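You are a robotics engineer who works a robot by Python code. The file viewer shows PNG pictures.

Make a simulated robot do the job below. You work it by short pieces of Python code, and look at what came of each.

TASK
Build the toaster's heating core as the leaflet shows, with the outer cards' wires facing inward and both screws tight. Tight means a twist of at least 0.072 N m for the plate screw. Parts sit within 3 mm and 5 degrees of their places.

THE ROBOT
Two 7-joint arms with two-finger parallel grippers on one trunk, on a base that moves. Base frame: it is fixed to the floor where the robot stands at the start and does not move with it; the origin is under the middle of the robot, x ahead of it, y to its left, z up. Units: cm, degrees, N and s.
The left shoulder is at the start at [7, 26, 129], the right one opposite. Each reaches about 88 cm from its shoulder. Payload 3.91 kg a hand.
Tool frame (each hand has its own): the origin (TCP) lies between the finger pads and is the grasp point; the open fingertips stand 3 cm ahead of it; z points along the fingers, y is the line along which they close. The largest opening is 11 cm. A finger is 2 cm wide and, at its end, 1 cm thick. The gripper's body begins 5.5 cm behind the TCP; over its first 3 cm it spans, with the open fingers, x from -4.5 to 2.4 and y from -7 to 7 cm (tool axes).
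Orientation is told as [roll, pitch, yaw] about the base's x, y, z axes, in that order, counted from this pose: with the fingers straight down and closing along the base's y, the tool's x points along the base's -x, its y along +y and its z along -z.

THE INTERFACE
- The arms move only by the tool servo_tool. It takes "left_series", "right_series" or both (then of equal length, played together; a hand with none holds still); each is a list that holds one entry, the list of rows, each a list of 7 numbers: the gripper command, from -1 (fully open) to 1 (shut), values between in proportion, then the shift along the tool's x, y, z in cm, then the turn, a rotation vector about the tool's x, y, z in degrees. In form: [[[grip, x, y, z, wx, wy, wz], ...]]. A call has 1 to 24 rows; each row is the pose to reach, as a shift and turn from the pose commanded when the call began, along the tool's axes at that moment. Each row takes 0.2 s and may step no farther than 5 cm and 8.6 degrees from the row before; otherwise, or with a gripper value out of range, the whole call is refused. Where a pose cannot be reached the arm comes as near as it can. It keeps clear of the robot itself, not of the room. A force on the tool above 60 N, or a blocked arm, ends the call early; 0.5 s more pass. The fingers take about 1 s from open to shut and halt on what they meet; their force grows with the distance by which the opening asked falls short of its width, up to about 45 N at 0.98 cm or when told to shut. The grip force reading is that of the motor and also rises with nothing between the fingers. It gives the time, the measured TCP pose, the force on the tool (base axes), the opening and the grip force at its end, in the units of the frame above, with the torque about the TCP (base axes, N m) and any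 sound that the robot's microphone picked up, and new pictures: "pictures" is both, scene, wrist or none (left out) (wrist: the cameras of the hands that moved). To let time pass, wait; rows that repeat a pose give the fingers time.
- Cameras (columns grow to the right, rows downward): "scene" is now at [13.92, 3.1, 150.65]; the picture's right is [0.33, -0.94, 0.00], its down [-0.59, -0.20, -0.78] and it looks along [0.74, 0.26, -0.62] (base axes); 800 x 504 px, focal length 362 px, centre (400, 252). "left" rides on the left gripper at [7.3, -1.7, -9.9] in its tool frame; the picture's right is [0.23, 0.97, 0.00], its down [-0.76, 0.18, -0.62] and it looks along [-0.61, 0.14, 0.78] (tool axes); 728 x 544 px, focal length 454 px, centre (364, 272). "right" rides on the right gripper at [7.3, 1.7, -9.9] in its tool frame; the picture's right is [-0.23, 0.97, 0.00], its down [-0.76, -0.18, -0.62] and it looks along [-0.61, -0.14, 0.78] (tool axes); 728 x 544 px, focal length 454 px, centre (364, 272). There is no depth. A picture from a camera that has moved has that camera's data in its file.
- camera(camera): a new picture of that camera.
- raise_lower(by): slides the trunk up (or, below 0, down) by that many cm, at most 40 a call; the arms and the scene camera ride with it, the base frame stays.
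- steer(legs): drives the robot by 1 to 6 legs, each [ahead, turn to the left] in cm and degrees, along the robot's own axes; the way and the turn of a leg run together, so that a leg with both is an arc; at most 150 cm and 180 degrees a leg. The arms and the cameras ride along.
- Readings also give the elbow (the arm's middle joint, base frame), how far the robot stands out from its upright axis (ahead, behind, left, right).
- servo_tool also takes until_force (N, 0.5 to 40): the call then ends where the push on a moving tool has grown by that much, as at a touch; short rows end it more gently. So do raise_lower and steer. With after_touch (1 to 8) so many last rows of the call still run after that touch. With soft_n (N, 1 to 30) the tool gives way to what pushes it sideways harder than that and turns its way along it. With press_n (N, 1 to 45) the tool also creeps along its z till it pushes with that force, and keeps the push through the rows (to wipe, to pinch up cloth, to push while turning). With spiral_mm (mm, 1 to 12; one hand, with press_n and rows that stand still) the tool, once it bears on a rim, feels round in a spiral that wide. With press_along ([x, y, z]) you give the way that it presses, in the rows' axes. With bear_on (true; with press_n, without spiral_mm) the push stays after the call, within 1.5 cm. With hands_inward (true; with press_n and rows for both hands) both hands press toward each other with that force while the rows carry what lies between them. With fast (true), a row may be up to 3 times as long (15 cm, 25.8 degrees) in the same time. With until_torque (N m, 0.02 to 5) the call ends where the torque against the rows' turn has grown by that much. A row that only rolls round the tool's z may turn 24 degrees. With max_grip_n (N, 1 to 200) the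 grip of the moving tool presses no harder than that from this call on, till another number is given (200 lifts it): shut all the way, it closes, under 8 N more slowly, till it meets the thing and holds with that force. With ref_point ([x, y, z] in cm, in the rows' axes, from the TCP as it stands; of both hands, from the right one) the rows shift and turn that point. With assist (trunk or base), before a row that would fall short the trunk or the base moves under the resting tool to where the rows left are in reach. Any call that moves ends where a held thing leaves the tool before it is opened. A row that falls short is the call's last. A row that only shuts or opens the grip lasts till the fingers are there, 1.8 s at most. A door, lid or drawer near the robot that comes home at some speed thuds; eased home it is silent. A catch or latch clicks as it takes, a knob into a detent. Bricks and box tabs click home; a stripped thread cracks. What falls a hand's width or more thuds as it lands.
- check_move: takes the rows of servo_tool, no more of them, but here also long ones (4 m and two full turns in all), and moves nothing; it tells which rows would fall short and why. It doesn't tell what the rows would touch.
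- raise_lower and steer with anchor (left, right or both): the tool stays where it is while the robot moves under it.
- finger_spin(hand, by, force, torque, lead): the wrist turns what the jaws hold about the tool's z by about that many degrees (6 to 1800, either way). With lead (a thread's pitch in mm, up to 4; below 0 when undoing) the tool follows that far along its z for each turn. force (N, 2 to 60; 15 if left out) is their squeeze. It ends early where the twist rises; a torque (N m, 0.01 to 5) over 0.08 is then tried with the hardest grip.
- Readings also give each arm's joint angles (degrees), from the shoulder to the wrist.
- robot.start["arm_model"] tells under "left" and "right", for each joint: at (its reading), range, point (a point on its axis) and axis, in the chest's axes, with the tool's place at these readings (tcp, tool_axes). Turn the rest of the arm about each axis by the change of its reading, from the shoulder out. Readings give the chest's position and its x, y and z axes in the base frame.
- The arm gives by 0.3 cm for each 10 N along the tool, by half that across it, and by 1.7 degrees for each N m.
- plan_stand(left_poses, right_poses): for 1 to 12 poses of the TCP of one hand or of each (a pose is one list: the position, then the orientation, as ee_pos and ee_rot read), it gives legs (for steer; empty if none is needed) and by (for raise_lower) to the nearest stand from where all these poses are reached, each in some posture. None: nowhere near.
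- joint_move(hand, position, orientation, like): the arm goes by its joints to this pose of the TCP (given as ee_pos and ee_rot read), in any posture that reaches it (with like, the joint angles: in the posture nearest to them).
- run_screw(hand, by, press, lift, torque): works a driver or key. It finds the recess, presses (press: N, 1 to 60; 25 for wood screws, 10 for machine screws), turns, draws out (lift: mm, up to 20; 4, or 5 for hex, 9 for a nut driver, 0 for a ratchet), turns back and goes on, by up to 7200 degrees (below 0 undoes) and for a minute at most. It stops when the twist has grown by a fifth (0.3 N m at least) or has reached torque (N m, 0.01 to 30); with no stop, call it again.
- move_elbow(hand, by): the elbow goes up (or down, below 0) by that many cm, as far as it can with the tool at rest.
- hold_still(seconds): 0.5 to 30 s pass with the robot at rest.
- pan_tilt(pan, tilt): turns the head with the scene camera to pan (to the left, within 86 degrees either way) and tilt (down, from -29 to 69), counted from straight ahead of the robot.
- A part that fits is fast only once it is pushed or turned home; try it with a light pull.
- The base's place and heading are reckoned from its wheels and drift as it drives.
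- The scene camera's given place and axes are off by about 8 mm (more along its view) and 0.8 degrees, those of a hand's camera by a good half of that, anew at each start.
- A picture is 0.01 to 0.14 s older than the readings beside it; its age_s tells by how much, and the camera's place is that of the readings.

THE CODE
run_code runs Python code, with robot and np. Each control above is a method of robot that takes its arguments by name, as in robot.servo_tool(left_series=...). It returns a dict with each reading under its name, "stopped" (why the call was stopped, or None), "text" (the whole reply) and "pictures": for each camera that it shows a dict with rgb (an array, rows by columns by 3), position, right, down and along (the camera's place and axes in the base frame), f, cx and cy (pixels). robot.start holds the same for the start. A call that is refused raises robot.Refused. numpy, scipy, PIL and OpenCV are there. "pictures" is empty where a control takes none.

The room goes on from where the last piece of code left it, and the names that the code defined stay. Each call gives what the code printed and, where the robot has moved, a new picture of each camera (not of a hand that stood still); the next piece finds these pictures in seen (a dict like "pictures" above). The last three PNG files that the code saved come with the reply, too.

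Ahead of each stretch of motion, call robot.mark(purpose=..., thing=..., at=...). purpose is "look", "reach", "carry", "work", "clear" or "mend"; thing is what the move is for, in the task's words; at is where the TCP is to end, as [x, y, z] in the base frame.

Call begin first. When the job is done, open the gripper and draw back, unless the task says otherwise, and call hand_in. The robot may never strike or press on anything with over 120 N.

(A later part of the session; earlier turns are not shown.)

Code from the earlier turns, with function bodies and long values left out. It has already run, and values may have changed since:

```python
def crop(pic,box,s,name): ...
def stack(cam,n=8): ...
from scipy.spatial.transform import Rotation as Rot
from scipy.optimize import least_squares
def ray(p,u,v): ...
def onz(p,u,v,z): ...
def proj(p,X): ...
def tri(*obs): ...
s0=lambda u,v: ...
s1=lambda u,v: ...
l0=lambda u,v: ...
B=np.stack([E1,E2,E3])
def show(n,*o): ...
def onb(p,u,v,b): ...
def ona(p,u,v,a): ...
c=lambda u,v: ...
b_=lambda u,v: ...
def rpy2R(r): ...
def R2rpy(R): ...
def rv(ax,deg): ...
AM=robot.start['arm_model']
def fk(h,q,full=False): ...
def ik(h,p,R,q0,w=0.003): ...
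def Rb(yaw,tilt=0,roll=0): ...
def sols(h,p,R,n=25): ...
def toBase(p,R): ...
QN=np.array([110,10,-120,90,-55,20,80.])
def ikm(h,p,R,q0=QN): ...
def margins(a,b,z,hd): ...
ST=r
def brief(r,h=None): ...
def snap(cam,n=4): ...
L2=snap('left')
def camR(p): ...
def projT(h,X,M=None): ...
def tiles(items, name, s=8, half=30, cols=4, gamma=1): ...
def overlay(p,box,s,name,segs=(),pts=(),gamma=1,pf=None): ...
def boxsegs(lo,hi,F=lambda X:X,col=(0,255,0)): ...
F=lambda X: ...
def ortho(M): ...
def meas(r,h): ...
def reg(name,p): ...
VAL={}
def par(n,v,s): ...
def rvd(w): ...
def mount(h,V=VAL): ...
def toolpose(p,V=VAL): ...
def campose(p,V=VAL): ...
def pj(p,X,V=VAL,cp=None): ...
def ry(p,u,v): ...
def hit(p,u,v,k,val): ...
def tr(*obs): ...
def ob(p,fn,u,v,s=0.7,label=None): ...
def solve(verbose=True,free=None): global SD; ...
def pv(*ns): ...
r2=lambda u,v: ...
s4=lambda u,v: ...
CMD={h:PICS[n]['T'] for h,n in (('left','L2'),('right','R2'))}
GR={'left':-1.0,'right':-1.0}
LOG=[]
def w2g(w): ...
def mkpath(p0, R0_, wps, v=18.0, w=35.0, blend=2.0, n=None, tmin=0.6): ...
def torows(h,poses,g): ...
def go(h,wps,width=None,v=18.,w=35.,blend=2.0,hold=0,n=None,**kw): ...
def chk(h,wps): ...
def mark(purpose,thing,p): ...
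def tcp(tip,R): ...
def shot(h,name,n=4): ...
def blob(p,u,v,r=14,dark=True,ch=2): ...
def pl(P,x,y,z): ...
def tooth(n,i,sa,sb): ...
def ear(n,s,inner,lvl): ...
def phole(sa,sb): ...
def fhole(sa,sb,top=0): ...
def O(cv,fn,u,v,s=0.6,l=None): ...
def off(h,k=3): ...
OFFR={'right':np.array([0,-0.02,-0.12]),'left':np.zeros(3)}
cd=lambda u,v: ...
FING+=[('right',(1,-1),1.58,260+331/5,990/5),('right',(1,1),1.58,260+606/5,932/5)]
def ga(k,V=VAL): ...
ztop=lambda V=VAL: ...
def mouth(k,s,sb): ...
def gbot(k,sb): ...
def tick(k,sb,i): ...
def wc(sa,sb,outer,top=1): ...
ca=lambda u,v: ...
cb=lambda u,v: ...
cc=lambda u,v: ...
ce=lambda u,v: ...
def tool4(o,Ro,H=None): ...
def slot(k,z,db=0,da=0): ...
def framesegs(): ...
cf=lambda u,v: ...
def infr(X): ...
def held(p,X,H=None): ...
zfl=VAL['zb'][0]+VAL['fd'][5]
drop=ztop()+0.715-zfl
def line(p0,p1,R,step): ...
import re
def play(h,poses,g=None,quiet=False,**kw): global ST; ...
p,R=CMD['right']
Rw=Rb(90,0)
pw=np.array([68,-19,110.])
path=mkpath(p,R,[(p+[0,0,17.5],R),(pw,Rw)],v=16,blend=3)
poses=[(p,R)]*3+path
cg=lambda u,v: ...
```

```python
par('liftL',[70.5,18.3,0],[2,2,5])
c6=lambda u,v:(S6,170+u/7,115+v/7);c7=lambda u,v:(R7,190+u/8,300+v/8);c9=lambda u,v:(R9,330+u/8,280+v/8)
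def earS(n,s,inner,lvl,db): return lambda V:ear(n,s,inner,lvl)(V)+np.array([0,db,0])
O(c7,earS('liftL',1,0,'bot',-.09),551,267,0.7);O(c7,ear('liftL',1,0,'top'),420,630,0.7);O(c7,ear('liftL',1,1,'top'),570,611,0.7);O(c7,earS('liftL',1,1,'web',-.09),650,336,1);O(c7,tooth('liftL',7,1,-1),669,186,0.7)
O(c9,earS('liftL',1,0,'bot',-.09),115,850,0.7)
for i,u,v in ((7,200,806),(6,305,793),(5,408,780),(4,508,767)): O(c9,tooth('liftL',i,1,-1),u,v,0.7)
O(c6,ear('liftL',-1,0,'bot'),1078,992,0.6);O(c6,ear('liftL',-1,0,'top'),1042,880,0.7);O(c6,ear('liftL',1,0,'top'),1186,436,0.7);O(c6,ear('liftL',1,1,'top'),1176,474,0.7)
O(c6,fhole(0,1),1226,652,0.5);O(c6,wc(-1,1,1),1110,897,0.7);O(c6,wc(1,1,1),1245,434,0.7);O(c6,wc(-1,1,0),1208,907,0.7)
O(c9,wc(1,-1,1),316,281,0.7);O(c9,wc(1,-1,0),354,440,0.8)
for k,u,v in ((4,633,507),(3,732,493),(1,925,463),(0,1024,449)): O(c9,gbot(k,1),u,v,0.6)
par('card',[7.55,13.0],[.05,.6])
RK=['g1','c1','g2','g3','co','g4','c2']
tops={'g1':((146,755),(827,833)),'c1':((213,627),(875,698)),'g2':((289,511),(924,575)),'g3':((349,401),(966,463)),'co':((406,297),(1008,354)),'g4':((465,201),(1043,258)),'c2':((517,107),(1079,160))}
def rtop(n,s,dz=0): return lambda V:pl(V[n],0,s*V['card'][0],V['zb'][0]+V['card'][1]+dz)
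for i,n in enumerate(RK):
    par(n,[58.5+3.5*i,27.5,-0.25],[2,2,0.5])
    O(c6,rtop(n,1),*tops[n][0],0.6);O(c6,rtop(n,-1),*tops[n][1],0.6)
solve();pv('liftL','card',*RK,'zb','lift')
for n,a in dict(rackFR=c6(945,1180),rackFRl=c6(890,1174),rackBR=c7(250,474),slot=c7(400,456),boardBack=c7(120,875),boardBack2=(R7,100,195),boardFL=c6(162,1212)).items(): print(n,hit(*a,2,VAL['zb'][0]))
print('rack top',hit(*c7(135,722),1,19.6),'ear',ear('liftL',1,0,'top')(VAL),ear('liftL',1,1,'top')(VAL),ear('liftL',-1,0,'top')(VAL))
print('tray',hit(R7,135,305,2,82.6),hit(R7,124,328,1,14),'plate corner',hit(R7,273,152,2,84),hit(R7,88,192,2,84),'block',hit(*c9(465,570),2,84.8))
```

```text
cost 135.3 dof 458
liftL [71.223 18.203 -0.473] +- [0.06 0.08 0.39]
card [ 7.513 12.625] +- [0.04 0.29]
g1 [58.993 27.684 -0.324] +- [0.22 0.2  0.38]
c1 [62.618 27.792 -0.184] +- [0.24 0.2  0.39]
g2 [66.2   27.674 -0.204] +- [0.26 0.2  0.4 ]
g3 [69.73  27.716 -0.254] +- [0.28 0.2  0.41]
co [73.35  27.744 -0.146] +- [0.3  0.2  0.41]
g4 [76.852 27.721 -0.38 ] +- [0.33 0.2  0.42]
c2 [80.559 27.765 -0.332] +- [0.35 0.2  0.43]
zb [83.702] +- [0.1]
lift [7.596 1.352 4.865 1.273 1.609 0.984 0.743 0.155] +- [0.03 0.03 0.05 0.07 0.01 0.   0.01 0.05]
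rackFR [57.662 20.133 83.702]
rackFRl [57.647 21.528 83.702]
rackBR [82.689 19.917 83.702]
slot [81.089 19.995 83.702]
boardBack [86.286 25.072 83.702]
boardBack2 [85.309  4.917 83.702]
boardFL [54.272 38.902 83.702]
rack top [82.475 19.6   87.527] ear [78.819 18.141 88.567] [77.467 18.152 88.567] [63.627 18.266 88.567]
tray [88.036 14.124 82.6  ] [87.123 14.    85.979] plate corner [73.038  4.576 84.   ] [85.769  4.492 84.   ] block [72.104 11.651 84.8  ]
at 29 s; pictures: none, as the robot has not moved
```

```python
CH=B@np.array([17.93,4.0,119.98]);CR=B@rv([0,0,1],25.0)
def inchest(p,R): return CR.T@(np.array(p)-CH),CR.T@R
def marg(h,p,R,q0=QN):
    q,e,m=ikm(h,*inchest(p,R),q0);return q.round(0),round(e,2),round(m)
qL=np.array(ST['left_joint angles']);print(qL,CH+CR@fk('left',qL)[0],meas(ST,'left')[0])
Re=Rb(-90.4,10)
for n,(p,R) in dict(pre=(tcp([75,19,106],Re),Re),ear=(tcp([78.14,18.35,86.2],Re),Re),set55=(tcp([82,6.9,86.2],Rb(-145,10)),Rb(-145,10)),set45=(tcp([82.5,7.9,86.2],Rb(-135,10)),Rb(-135,10)),set70=(tcp([79,6,86.2],Rb(-160,10)),Rb(-160,10)),reg=(tcp([78,12.4,84.2],Rb(-55,8)),Rb(-55,8)),ins=(tcp([61.45,4.05,85.1],Rb(-90,8)),Rb(-90,8)),c2up=([80.9,27.7,111.5],Rb(-90)),c2=([80.9,27.7,97.5],Rb(-90)),b4=([69.6,4.05,112],Rb(-90)),b4d=([69.6,4.05,98.5],Rb(-90))).items(): print(n,marg('left',p,R))
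for pt in ([75,19,106],[70,24,110]):
    q1=marg('left',tcp(pt,Re),Re)[0]
    for s in np.linspace(0,1,9):
        T,R,pts=fk('left',qL+(q1-qL)*s,True);print(round(s,2),(CH+CR@T).round(0),R2rpy(CR@R).round(0),'elbow',(CH+CR@pts[3]).round(0))
```

```text
[ -1.2 127.9   7.3 123.3 -70.9  33.8 132. ] [ 45.455  52.045 113.482] [ 45.433  52.083 113.36 ]
pre (array([ 126.,   -2., -132.,   77.,  -68.,   40.,   62.]), np.float64(0.0), 15)
ear (array([ 100.,   -4., -129.,   62.,  -67.,   21.,   58.]), np.float64(0.0), 17)
set55 (array([  95.,  -17., -124.,   46.,  -67.,   18.,    3.]), np.float64(0.0), 6)
set45 (array([  95.,  -18., -128.,   41.,  -67.,   22.,   11.]), np.float64(0.0), 5)
set70 (array([  98.,  -11., -120.,   63.,  -64.,   11.,   -2.]), np.float64(0.0), 12)
reg (array([  95.,  -14., -132.,   46.,  -69.,   32.,   89.]), np.float64(0.0), 9)
ins (array([ 103.,  -12., -119.,   97.,  -65.,   10.,   99.]), np.float64(0.0), 11)
c2up (array([ 121.,    3., -138.,   53.,  -72.,   52.,   37.]), np.float64(0.0), 9)
c2 (array([ 107.,    9., -129.,   60.,  -66.,   33.,   44.]), np.float64(0.0), 18)
b4 (array([ 131.,   -7., -120.,   83.,  -59.,   44.,   84.]), np.float64(0.0), 16)
b4d (array([ 114.,   -6., -119.,   86.,  -60.,   25.,   86.]), np.float64(0.0), 17)
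0.0 [ 45.  52. 113.] [ 0. -0.  8.] elbow [ 21.  55. 143.]
0.12 [ 45.  54. 108.] [-18.  -4.  11.] elbow [ 16.  60. 134.]
0.25 [ 47.  51. 101.] [-35.  -8.   8.] elbow [ 18.  63. 123.]
0.38 [53. 44. 97.] [-47. -13.  -1.] elbow [ 25.  63. 115.]
0.5 [59. 35. 95.] [-51. -19. -16.] elbow [ 35.  60. 112.]
0.62 [63. 25. 96.] [-46. -24. -37.] elbow [ 45.  54. 115.]
0.75 [67. 19. 98.] [-31. -22. -60.] elbow [ 53.  46. 122.]
0.88 [ 70.  17. 101.] [-15. -10. -80.] elbow [ 56.  37. 132.]
1.0 [ 75.  19. 109.] [  0.  10. -91.] elbow [ 54.  26. 141.]
0.0 [ 45.  52. 113.] [ 0. -0.  8.] elbow [ 21.  55. 143.]
0.12 [ 44.  54. 109.] [-17.  -5.  10.] elbow [ 16.  60. 135.]
0.25 [ 47.  51. 103.] [-32. -10.   6.] elbow [ 17.  63. 125.]
0.38 [ 52.  44. 100.] [-43. -16.  -4.] elbow [ 23.  63. 117.]
0.5 [57. 35. 99.] [-47. -23. -20.] elbow [ 33.  61. 115.]
0.62 [ 61.  27. 100.] [-40. -28. -41.] elbow [ 43.  57. 118.]
0.75 [ 64.  22. 102.] [-26. -24. -64.] elbow [ 50.  50. 125.]
0.88 [ 67.  21. 106.] [-12. -11. -82.] elbow [ 52.  42. 135.]
1.0 [ 70.  23. 113.] [ -0.  10. -90.] elbow [ 50.  32. 145.]
at 29 s; pictures: none, as the robot has not moved
```

```python
def ikq1(h,p,R,q1,q0=QN):
    def f(q):
        T,Rt=fk(h,q);return np.r_[T-p,Rot.from_matrix(Rt@R.T).as_rotvec()*30,0.1*(q[0]-q1)]
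    s=least_squares(f,q0,max_nfev=80);rg=np.array(AM[h]['range']);q=s.x
    return q,np.linalg.norm(s.fun[:6]),np.min(np.minimum(q-rg[:,0],rg[:,1]-q))
for pt in ([70,24,116],[66,28,116],[62,32,116],[66,28,120],[60,36,118],[56,42,116],[70,24,122]):
  for q1t in (110,120,130,140,150):
    q1,e,m=ikq1('left',*inchest(pt,Re),q1t)
    if e>0.05 or m<2: continue
    Ts=np.array([CH+CR@fk('left',qL+(q1-qL)*s)[0] for s in np.linspace(0,1,21)])
    print(pt,q1.round(0),round(m),'minz',Ts[:,2].min().round(1),Ts[Ts[:,2].argmin()].round(0))
```

```text
[70, 24, 116] [ 140.    6. -137.   91.  -62.   45.   64.] 10 minz 99.9 [ 56.  38. 100.]
[66, 28, 116] [ 140.   16. -130.  101.  -71.   39.   63.] 13 minz 100.8 [ 54.  40. 101.]
[62, 32, 116] [ 140.   26. -124.  110.  -79.   34.   63.] 5 minz 101.6 [ 51.  42. 102.]
[62, 32, 116] [ 150.   18. -143.  112.  -57.   39.   67.] 4 minz 101.5 [ 51.  41. 102.]
[66, 28, 120] [ 150.    9. -144.   99.  -57.   49.   64.] 3 minz 101.8 [ 53.  40. 102.]
[60, 36, 118] [ 150.   28. -137.  112.  -71.   38.   58.] 10 minz 102.0 [ 51.  41. 102.]
[56, 42, 116] [ 150.   40. -134.  118.  -80.   32.   53.] 4 minz 101.6 [ 49.  43. 102.]
[70, 24, 122] [ 140.    6. -130.   80.  -81.   48.   49.] 3 minz 100.5 [ 56.  41. 100.]
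at 29 s; pictures: none, as the robot has not moved
```

```python
CMD['left']=((meas(ST,'left')[0]+L2['T'][0]*2)/3,CMD['left'][1])
chk('left',[(np.array([66,28,113.]),Re),(tcp([78.1,18,100],Re),Re),(tcp([78.14,18.35,86.2],Re),Re)])
qE=marg('left',np.array([68,27,112.]),Re)[0];print(qE)
rgL=np.array(AM['left']['range'])
def pathq(qs,n=10): return [qs[i]+(qs[i+1]-qs[i])*s for i in range(len(qs)-1) for s in np.linspace(0,1,n)]
p0=meas(ST,'left')[0];p1=np.array([68,27,112.])
def cost(qm):
    out=[]
    for q in pathq([qL,qm,qE],7):
        T,R=fk('left',q);T=CH+CR@T;R=CR@R;d=p1-p0;s=np.clip((T-p0)@d/(d@d),0,1);e=T-p0-s*d
        out+=[e[0]*.3,e[1]*.3,min(e[2],0)*1.5+max(e[2],0)*.3,R[0,2]*5,R[1,2]*5]
    return np.array(out)
s=least_squares(cost,(qL+qE)/2,bounds=(rgL[:,0]+5,rgL[:,1]-5));qM=s.x;print(qM.round(0))
for q in pathq([qL,qM,qE],6):
    T,R,pts=fk('left',q,True);print((CH+CR@T).round(0),R2rpy(CR@R).round(0),'elbow',(CH+CR@pts[3]).round(0))
```

```text
left hand would fall short: row 1, 2, 3 (row 1: joint 2, 5 at its end (1 is at the shoulder); short by 8.0 cm and 24.0 degrees; another posture of the arm reaches the last pose; with assist the robot looks for a place from which the rows are in reach)
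[ 135.   14. -131.   99.  -67.   35.   65.]
[104.  98. -61. 134. -79.  24. 167.]
[ 45.  52. 113.] [ 0. -0.  8.] elbow [ 21.  55. 143.]
[ 42.  54. 114.] [-6. -8. 22.] elbow [ 13.  57. 140.]
[ 41.  55. 113.] [-16. -12.  32.] elbow [  9.  58. 134.]
[ 42.  53. 113.] [-25. -14.  39.] elbow [  8.  60. 128.]
[ 45.  51. 113.] [-33. -15.  43.] elbow [ 10.  61. 123.]
[ 48.  48. 115.] [-39. -17.  44.] elbow [ 14.  62. 121.]
[ 48.  48. 115.] [-39. -17.  44.] elbow [ 14.  62. 121.]
[ 55.  42. 114.] [-31. -21.  13.] elbow [ 24.  63. 124.]
[ 59.  35. 113.] [-21. -22. -18.] elbow [ 34.  60. 129.]
[ 62.  30. 112.] [-10. -17. -47.] elbow [ 42.  54. 134.]
[ 65.  27. 111.] [ -2.  -6. -71.] elbow [ 46.  46. 140.]
[ 68.  27. 112.] [  0.  10. -91.] elbow [ 48.  36. 145.]
at 29 s; pictures: scene
```

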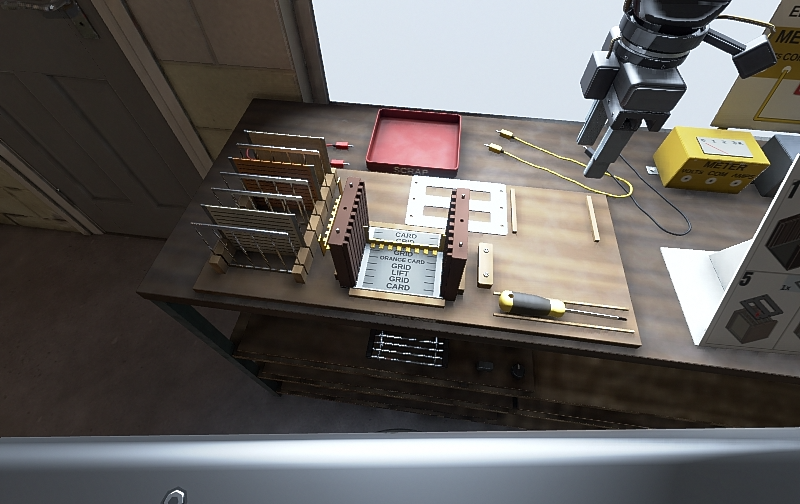

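```python
def jm(h,p,R,like):
    global ST
    r=robot.joint_move(hand=h,position=[float(x) for x in B.T@np.array(p,float)],orientation=[float(x) for x in R2rpy(B.T@R)],like=[float(x) for x in like]);ST=r
    CMD[h]=(np.array(p,float),R) if not r['stopped'] else meas(r,h);brief(r,h);return r
pE=np.array([68,27,113.5])
mark('reach','left lift',pE)
try:
    r=jm('left',pE,Re,qE);print(r['text'][-400:])
    shot('left','L3')
except robot.Refused as e: print('refused',e)
```

```text
left board pos [ 67.973  26.86  113.53 ] rpy [ -0.1   9.7 -90.6] F [-0.22  -0.037  0.9  ] T [0.006 0.019 0.01 ] w 10.98 gf 0.1 q [137.1, 13.5, -131.9, 98.1, -67.3, 37.6, 64.1]
 t 34.0 stopped None chest [17.98, 3.98, 119.95] [0.0001, -0.0004, 1.0] []
ht_grip_force: 0.1
right_joint angles: [132.1, 32.6, -119.4, 115.8, -70.6, 29.1, 87.2]
right_elbow: [66.42, -21.9, 141.03]
trunk travel left (down, up): [-70.9, 23.1]
robot x, y, heading: [17.81, 3.9, 25.0]
stands out: [60.2, 28.4, 39.9, 51.9]
chest position: [17.98, 3.98, 119.95]
chest axes: [[0.9059, 0.4235, 0.0001], [-0.4235, 0.9059, 0.0004], [0.0001, -0.0004, 1.0]]
head pan, tilt: [-0.1, 57.0]
L3 cam-cmd [-0.109 -0.115 -0.135] [-0.208 -0.084 -0.18 ] tcp-cmd [-0.027 -0.14   0.03 ]
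at 34 s; pictures: scene, left
```

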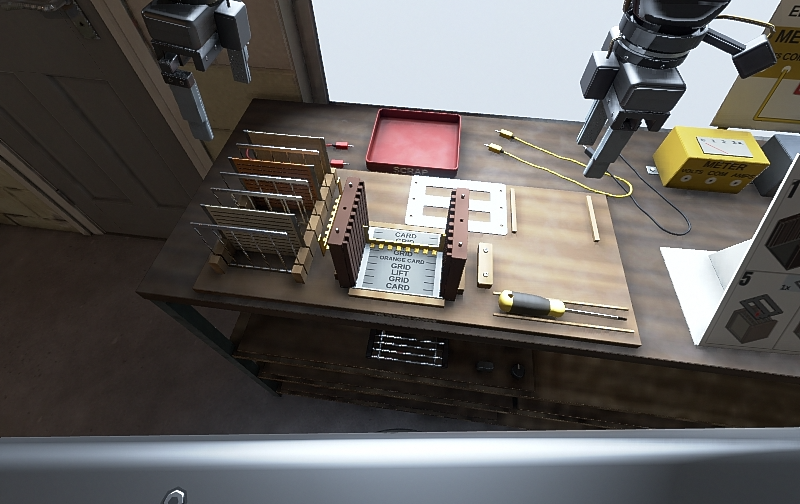

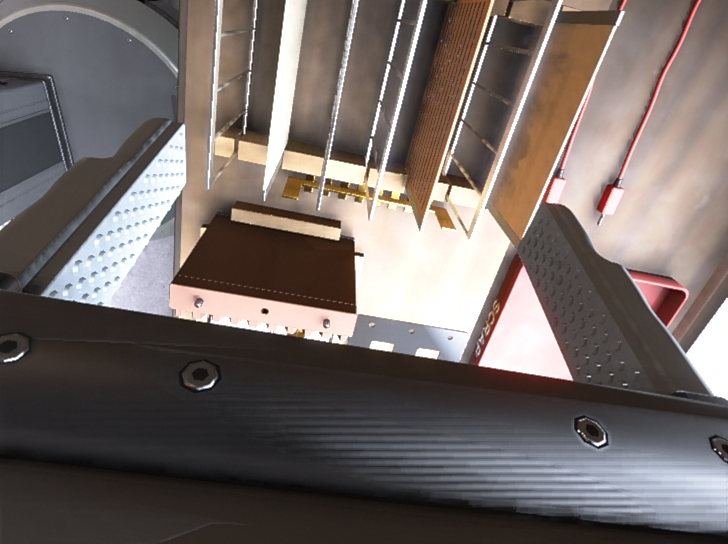

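```python
def gcrop(p,box,s,name,g=1.0):
    a=(255*(p['rgb']/255.)**g).astype(np.uint8);crop(a,box,s,name)
gcrop(L3,(160,130,400,350),6,'a.png',1.3)
gcrop(L3,(340,130,560,370),6,'b.png',1.5)
gcrop(L3,(190,0,650,140),3.3,'c.png',1.3)
print(blob(L3,264,311,r=7,ch=0))
print([pj(L3,f(VAL)).round(1) for f in (fhole(0,1),phole(-1,1),phole(0,1),phole(1,1),ear('liftL',1,0,'top'))])
```

```text
((np.float64(264.94), np.float64(311.29)), np.float64(30.5))
[array([263.3, 311.1]), array([371. , 326.9]), array([410.7, 333.4]), array([449.3, 339.6]), array([455.6, 231.8])]
at 34 s; pictures: a.png, b.png, c.png
```

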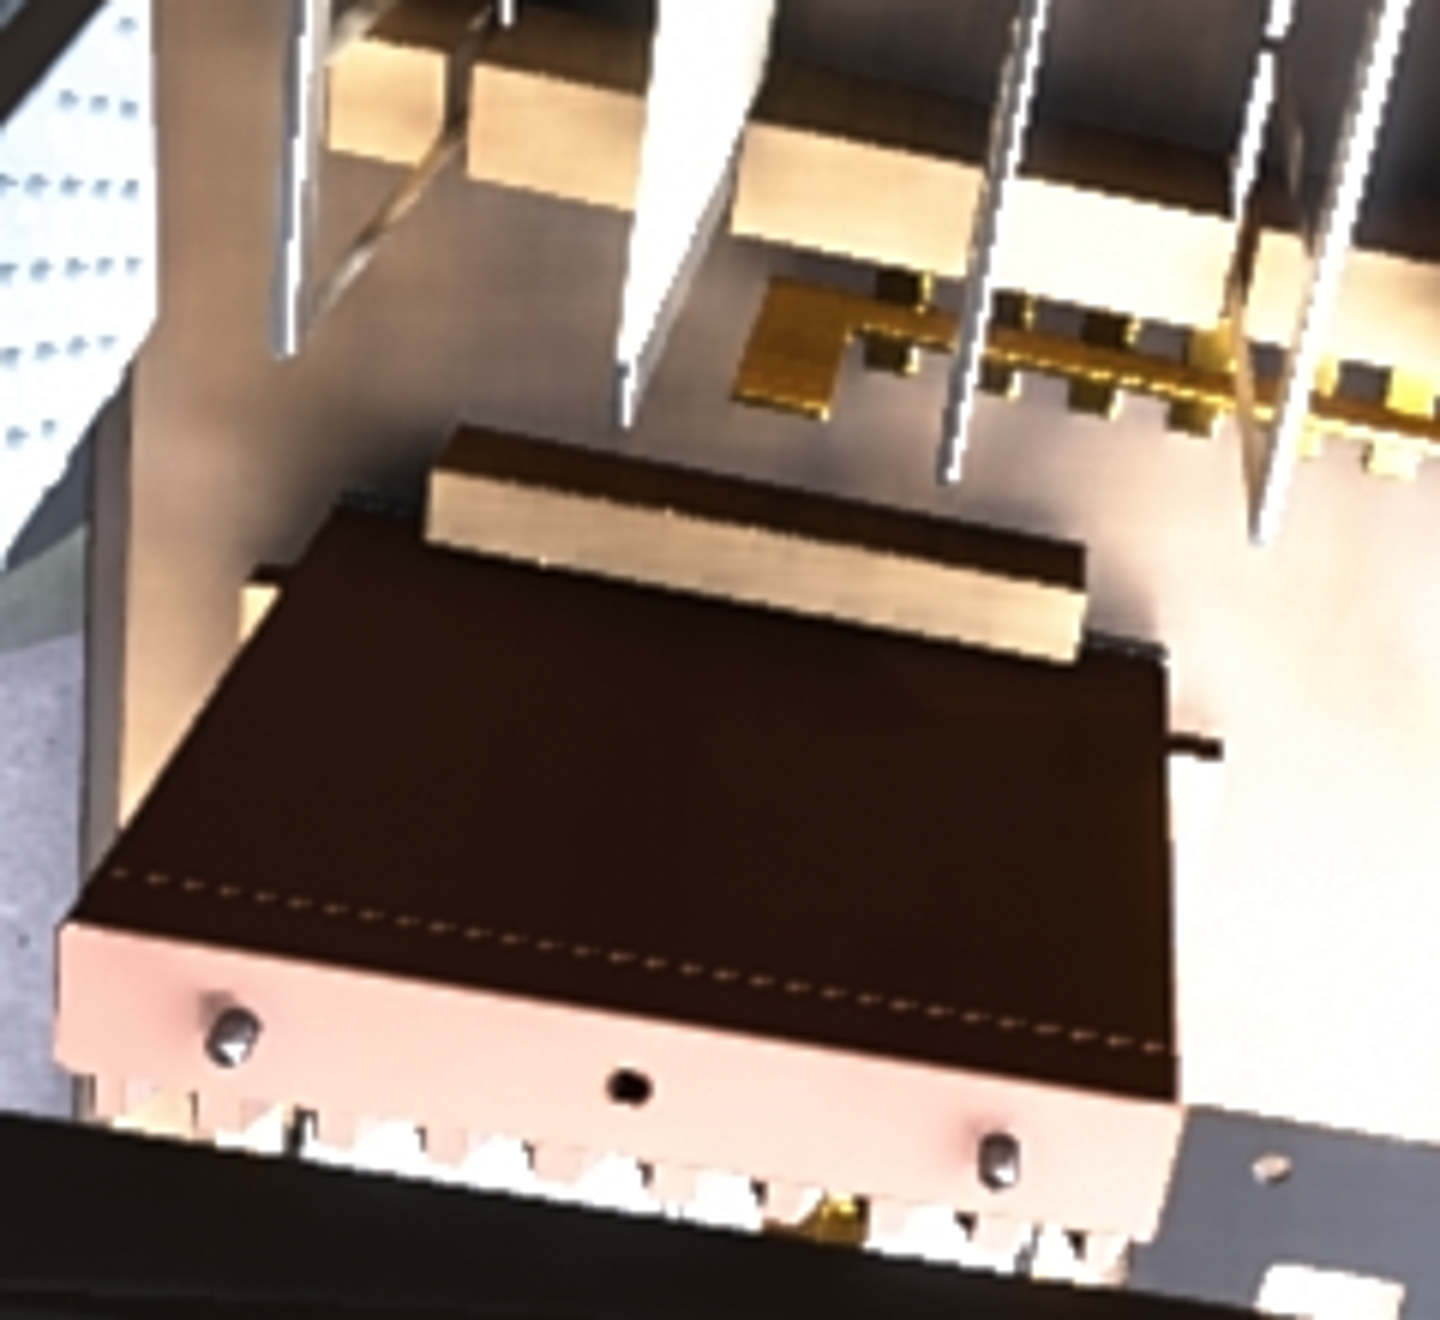

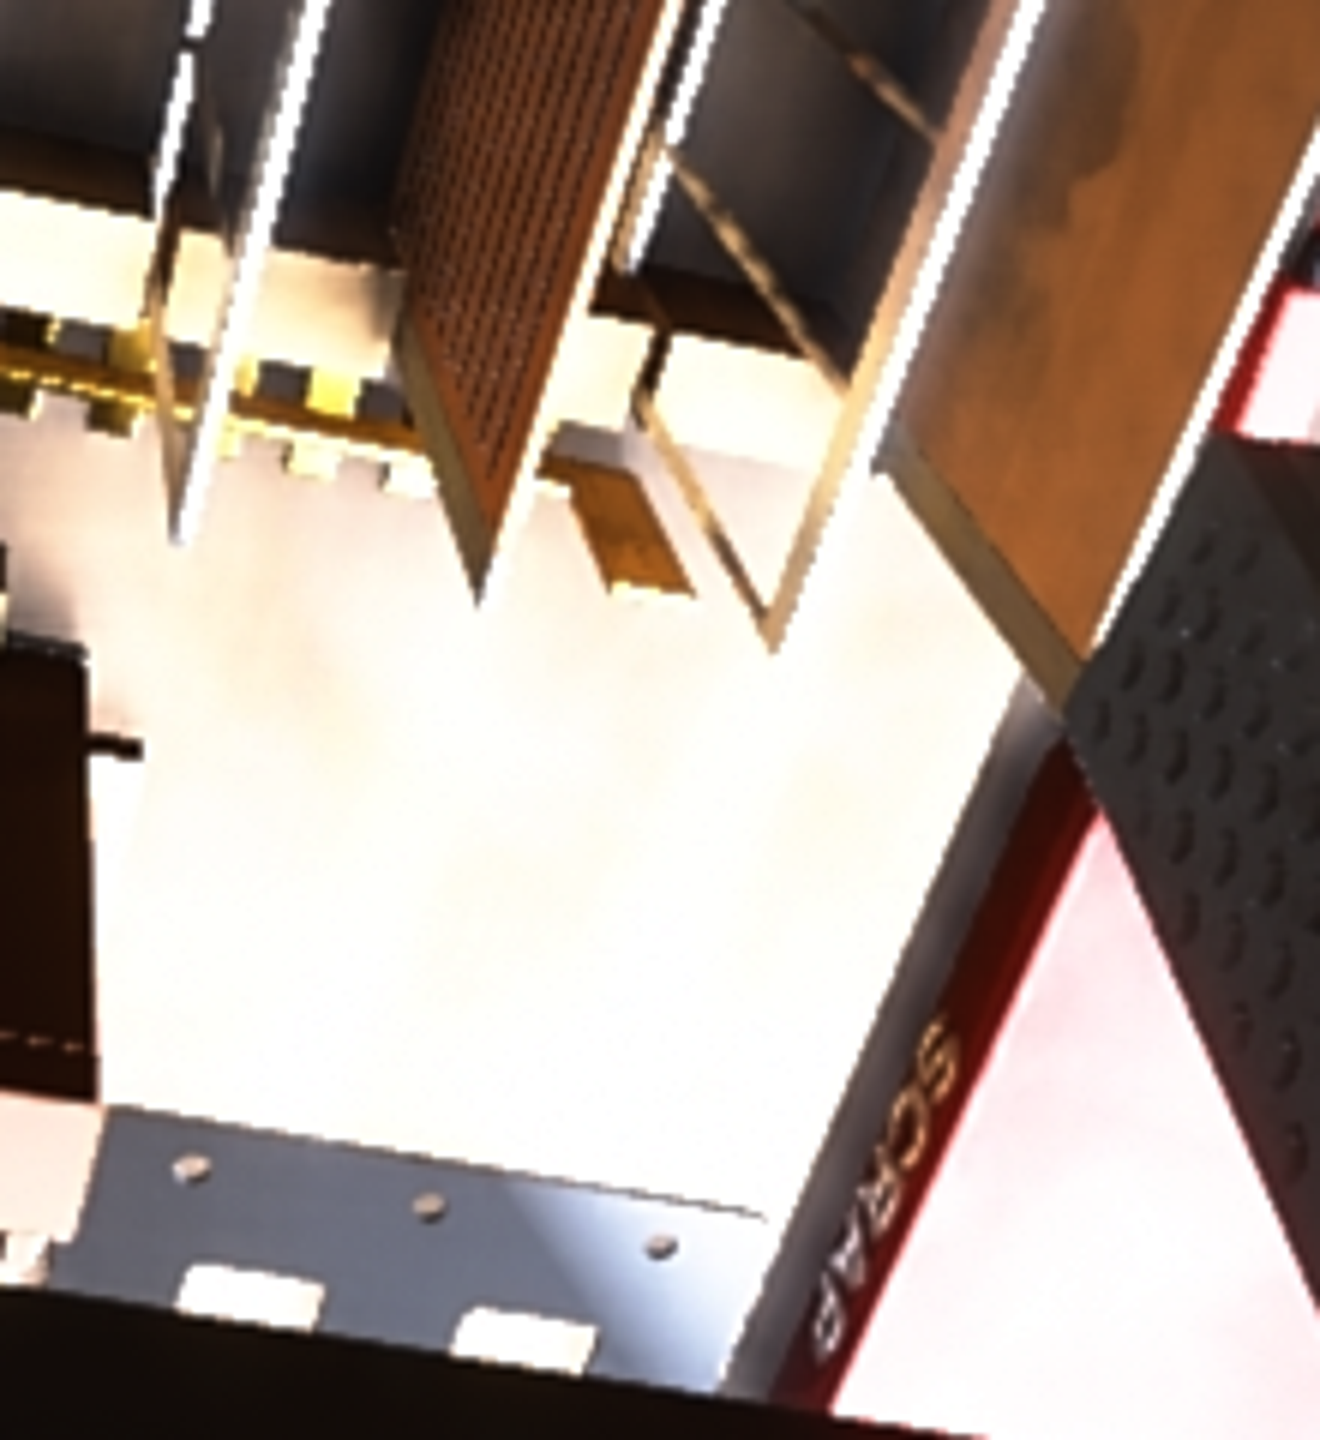

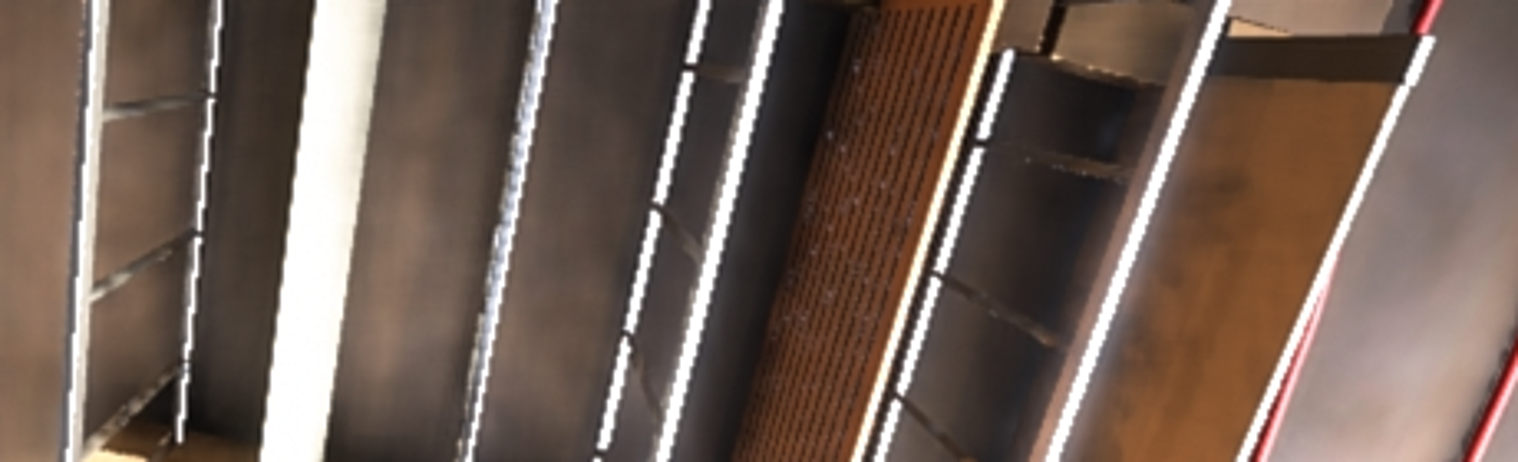

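```python
ca=lambda u,v:(L3,160+u/6,130+v/6);cb=lambda u,v:(L3,340+u/6,130+v/6);cc=lambda u,v:(L3,190+u/3.3,v/3.3)
ob(L3,fhole(0,1),264.94,311.29,0.4,'fh')
for fn,u,v,s in [(wc(-1,1,1),60,920,0.8),(wc(1,1,1),1183,1102,0.8),(wc(-1,1,0),52,1068,1),(wc(1,1,0),1158,1243,1),(fhole(-1,1,1),228,1048,1),(fhole(1,1,1),1000,1173,1),(wc(1,1,1,0),1168,645,1),(wc(-1,1,1,0),342,490,1),
  (earS('liftL',-1,0,'bot',.09),772,276,.7),(ear('liftL',-1,0,'top'),733,400,.7),(ear('liftL',-1,1,'top'),828,414,.7),(rtop('g1',-1),286,356,.7),(rtop('c1',-1),625,430,.7),(rtop('g2',-1),948,485,.7),(rtop('g3',-1),1260,546,.7)]: O(ca,fn,u,v,s)
for fn,u,v,s in [(phole(-1,1),191,1168,.5),(phole(0,1),429,1208,.5),(phole(1,1),660,1246,.5),(earS('liftL',1,0,'bot',.09),626,468,.7),(ear('liftL',1,0,'top'),695,600,.8),(ear('liftL',1,1,'top'),612,590,.8),(rtop('co',-1),485,610,.8),(rtop('g4',-1),783,655,1)]: O(cb,fn,u,v,s)
O(cc,rtop('c2',1),1430,37,0.7)
solve();pv('dleft','eL3','liftL','card',*RK,'zb','frame')
e0=(ear('liftL',1,0,'top')(VAL)+ear('liftL',1,1,'top')(VAL))/2;print(e0)
OFFR['left']=toolpose(L3)[0]-CMD['left'][0];print(OFFR['left'])
```

```text
cost 174.0 dof 508
dleft [-0.059  0.2    0.41  -0.537 -0.119 -0.004] +- [0.04 0.05 0.06 0.13 0.12 0.1 ]
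eL3 [-0.061  0.026  0.026 -0.008 -0.005 -0.023] +- [0.05 0.05 0.05 0.06 0.06 0.06]
liftL [71.258 18.152 -0.536] +- [0.04 0.05 0.19]
card [ 7.554 12.048] +- [0.03 0.08]
g1 [59.531 28.031 -0.266] +- [0.07 0.07 0.34]
c1 [63.144 27.984 -0.06 ] +- [0.07 0.07 0.35]
g2 [66.753 27.983 -0.277] +- [0.07 0.07 0.36]
g3 [70.315 27.975 -0.26 ] +- [0.07 0.07 0.37]
co [73.924 27.926 -0.166] +- [0.08 0.07 0.38]
g4 [77.53  27.996 -0.346] +- [0.09 0.08 0.39]
c2 [81.242 27.925 -0.385] +- [0.09 0.06 0.4 ]
zb [83.7] +- [0.09]
frame [64.177  3.986 -0.31 ] +- [0.03 0.03 0.08]
[78.15  18.087 88.578]
[-0.129 -0.101 -0.027]
at 34 s; pictures: none, as the robot has not moved
```

```python
OFFR['left']=np.array([-0.08,-0.1,-0.03])
Re=Rb(-90.4,10)
p1=tcp([78.15,17.9,99],Re)-OFFR['left'];p2=tcp([78.15,18.1,90.5],Re)-OFFR['left']
mark('reach','left lift',p2)
go('left',[(p1,Re),(p2,Re)],width=2.8,v=14,blend=3,hold=1)
shot('left','L4');
segs=boxsegs([VAL['lift'][0]-VAL['lift'][1],-.1,0],[VAL['lift'][0],.1,VAL['lift'][2]],lambda X:pl(VAL['liftL'],X[0],X[1],VAL['zb'][0]+X[2]))
overlay(L4,(200,30,520,330),4,'a.png',segs,pf=lambda X:pj(L4,X),gamma=1.3)
```

```text
left board pos [78.2   17.658 93.41 ] rpy [  0.   10.1 -90.4] F [ 0.454  0.802 -0.6  ] T [-0.032 -0.001  0.02 ] w 2.76 gf 0.0 q [105.5, -4.5, -131.1, 65.6, -66.2, 26.1, 60.5]
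 t 37.1 stopped None chest [17.89, 4.05, 120.22] [0.0003, 0.0001, 1.0] []
  meas-goal [-0.027 -0.021 -0.074] [ 0.1   -0.001  0.   ]
   ["left joints allow a turn about the tool's z of: [240.0, -120.0]"]
L4 cam-cmd [-0.186 -0.001 -0.166] [ 0.141  0.016 -0.111] tcp-cmd [-0.027 -0.021 -0.074]
at 37 s; pictures: scene, left, a.png
```

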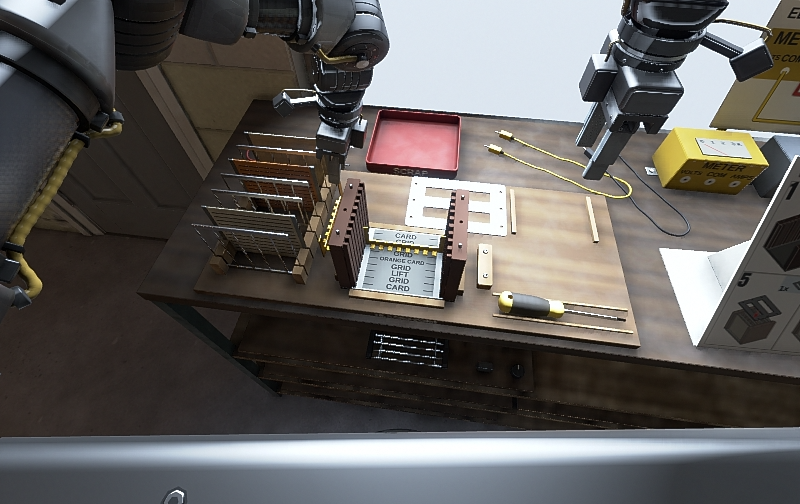

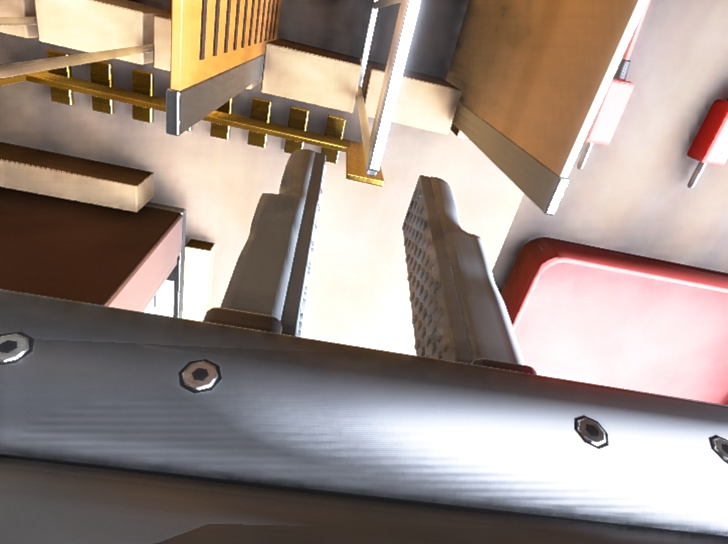

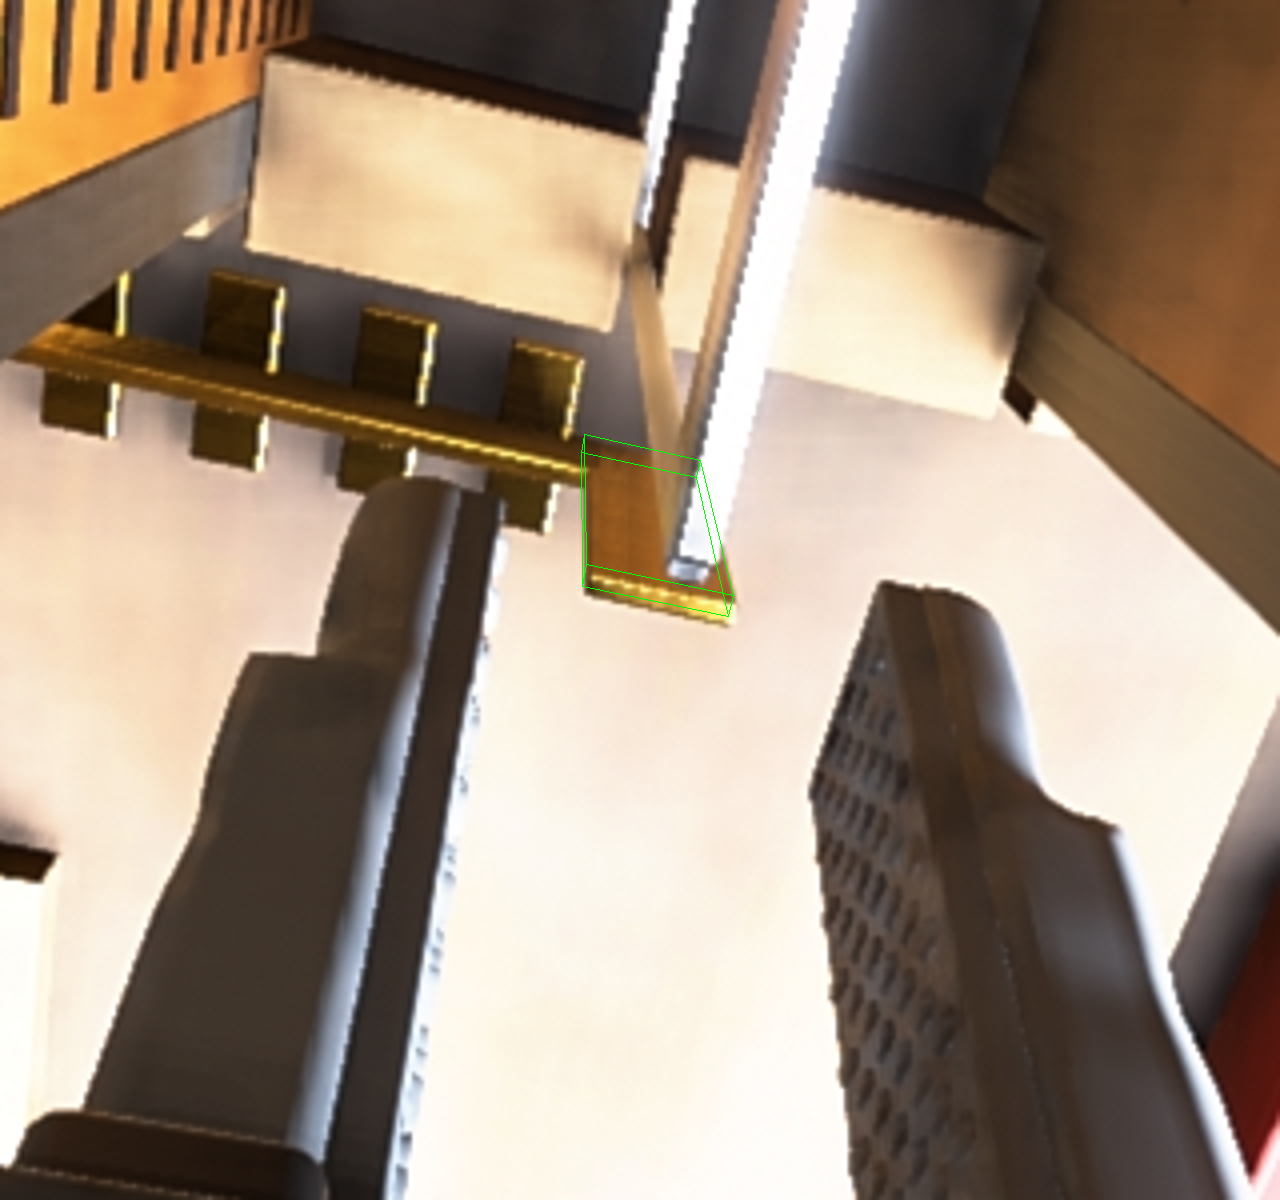

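```python
ca=lambda u,v:(L4,200+u/4,30+v/4)
for fn,u,v,s in [(earS('liftL',1,1,'top',-.1),584,595,.7),(earS('liftL',1,0,'top',-.1),729,625,.7),(tooth('liftL',7,1,1),584,358,.6),(tooth('liftL',7,1,-1),551,533,.6),(tooth('liftL',6,1,1),437,322,.6),(tooth('liftL',5,1,1),286,286,.6),(tooth('liftL',5,1,-1),262,471,.6),(tooth('liftL',4,1,-1),115,438,.6),(rtop('g4',-1),688,579,1.2)]: O(ca,fn,u,v,s)
ob(L4,rtop('co',-1),172,134,1.5,'co');ob(L4,rtop('c2',-1),551,213,1.5,'c2')
FING+=[('left',(1,-1),2.76,200+506/4,30+500/4),('left',(1,1),2.76,200+880/4,30+581/4),('left',(-1,1),2.76,200+809/4,30+792/4)]
solve();pv('dleft','eL4','liftL','card','co','g4','c2','zb')
e0=(ear('liftL',1,0,'top')(VAL)+ear('liftL',1,1,'top')(VAL))/2;OFFR['left']=toolpose(L4)[0]-CMD['left'][0];print(e0,OFFR['left'])
p3=tcp([e0[0],e0[1]+0.2,86.2],Re)-OFFR['left']
mark('reach','left lift',p3)
r=go('left',[(p3,Re)],v=6)
if not r['stopped'] and np.linalg.norm(r['left_contact_force'])<2.5:
    r=play('left',[CMD['left']],g=1.0,max_grip_n=25)
shot('left','L5');
```

```text
cost 186.2 dof 536
dleft [-0.036  0.166  0.403 -0.608 -0.19  -0.064] +- [0.03 0.05 0.06 0.11 0.11 0.09]
eL4 [-0.029  0.024 -0.004 -0.016  0.027  0.008] +- [0.04 0.04 0.05 0.06 0.06 0.06]
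liftL [71.267 18.142 -0.599] +- [0.04 0.04 0.16]
card [ 7.549 12.078] +- [0.02 0.07]
co [73.891 27.932 -0.257] +- [0.06 0.05 0.37]
g4 [77.523 27.947 -0.296] +- [0.06 0.05 0.38]
c2 [81.209 27.909 -0.385] +- [0.06 0.05 0.24]
zb [83.713] +- [0.09]
[78.15  18.07  88.598] [-0.135  0.013 -0.124]
left board pos [78.31  17.677 89.24 ] rpy [  0.   10.1 -90.4] F [ 0.986 -0.197 -0.2  ] T [-0.01   0.003  0.04 ] w 2.76 gf 0.0 q [100.1, -4.6, -128.8, 61.3, -67.9, 21.9, 57.6]
 t 38.8 stopped None chest [17.96, 4.06, 119.51] [0.0002, 0.0, 1.0] []
  meas-goal [ 0.029 -0.059 -0.039] [ 0.1   -0.001  0.   ]
   ["left joints allow a turn about the tool's z of: [240.0, -120.0]"]
left board pos [78.317 17.633 89.21 ] rpy [ -0.   10.1 -90.5] F [ 0.361 -0.529  0.4  ] T [-0.005 -0.051 -0.01 ] w 1.27 gf 21.7 q [100.0, -4.7, -128.9, 61.1, -68.0, 22.0, 57.6]
 t 40.1 stopped None chest [17.97, 4.06, 119.51] [0.0003, 0.0, 1.0] []
  meas-goal [ 0.036 -0.103 -0.069] [ 0.1   -0.001 -0.1  ]
   ["left joints allow a turn about the tool's z of: [240.0, -120.0]"]
L5 cam-cmd [ 0.13  -0.152 -0.021] [ 0.142  0.067 -0.088] tcp-cmd [ 0.036 -0.103 -0.069]
at 40 s; pictures: scene, left
```

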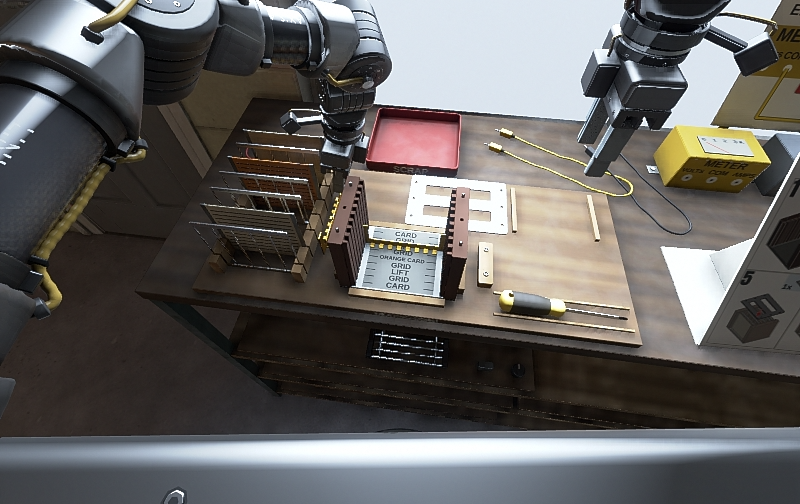

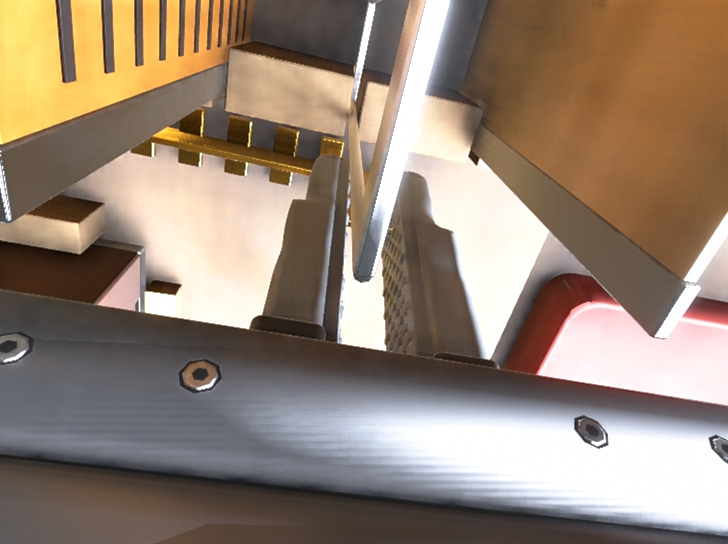

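```python
p0,R0_=CMD['left'];piv=np.array([e0[0],e0[1],0.])
def swing(phi,ea,eb,dz):
    Rz=rv([0,0,1],phi);return np.array([ea,eb,dz])+Rz@(p0-piv),Rz@R0_
wps=[swing(0,78.2,17.8,1.2),swing(-3,80,17,1.3),swing(-15,81.5,13.9,1.3),swing(-30,82,10.6,1.3),swing(-45,81.85,7.9,1.3),swing(-57.4,81.4,6.4,1.0)]
chk('left',wps+[swing(-57.4,81.4,6.4,0)])
mark('carry','left lift',swing(-57.4,81.4,6.4,0)[0])
r=go('left',wps,v=9,w=30,blend=1.5)
shot('left','L6');shot('scene','S7',4);crop(S7,(300,110,440,260),7,'a.png')
```

```text
every row is in reach
left board pos [81.358  6.1   90.24 ] rpy [   0.    10.3 -147.5] F [-0.757 -0.082 -0.3  ] T [-0.029  0.009 -0.02 ] w 1.27 gf 20.8 q [97.2, -16.2, -124.5, 49.1, -66.0, 18.3, 3.6]
 t 43.2 stopped None chest [17.95, 3.94, 120.04] [0.0004, 0.0, 1.0] []
  meas-goal [ 0.169 -0.01  -0.039] [ 0.161 -0.253  0.3  ]
   ["left joints allow a turn about the tool's z of: [190.0, -180.0]"]
L6 cam-cmd [ 0.179 -0.064 -0.143] [ 0.086 -0.158  0.312] tcp-cmd [ 0.169 -0.01  -0.039]
at 43 s; pictures: scene, left, a.png
```

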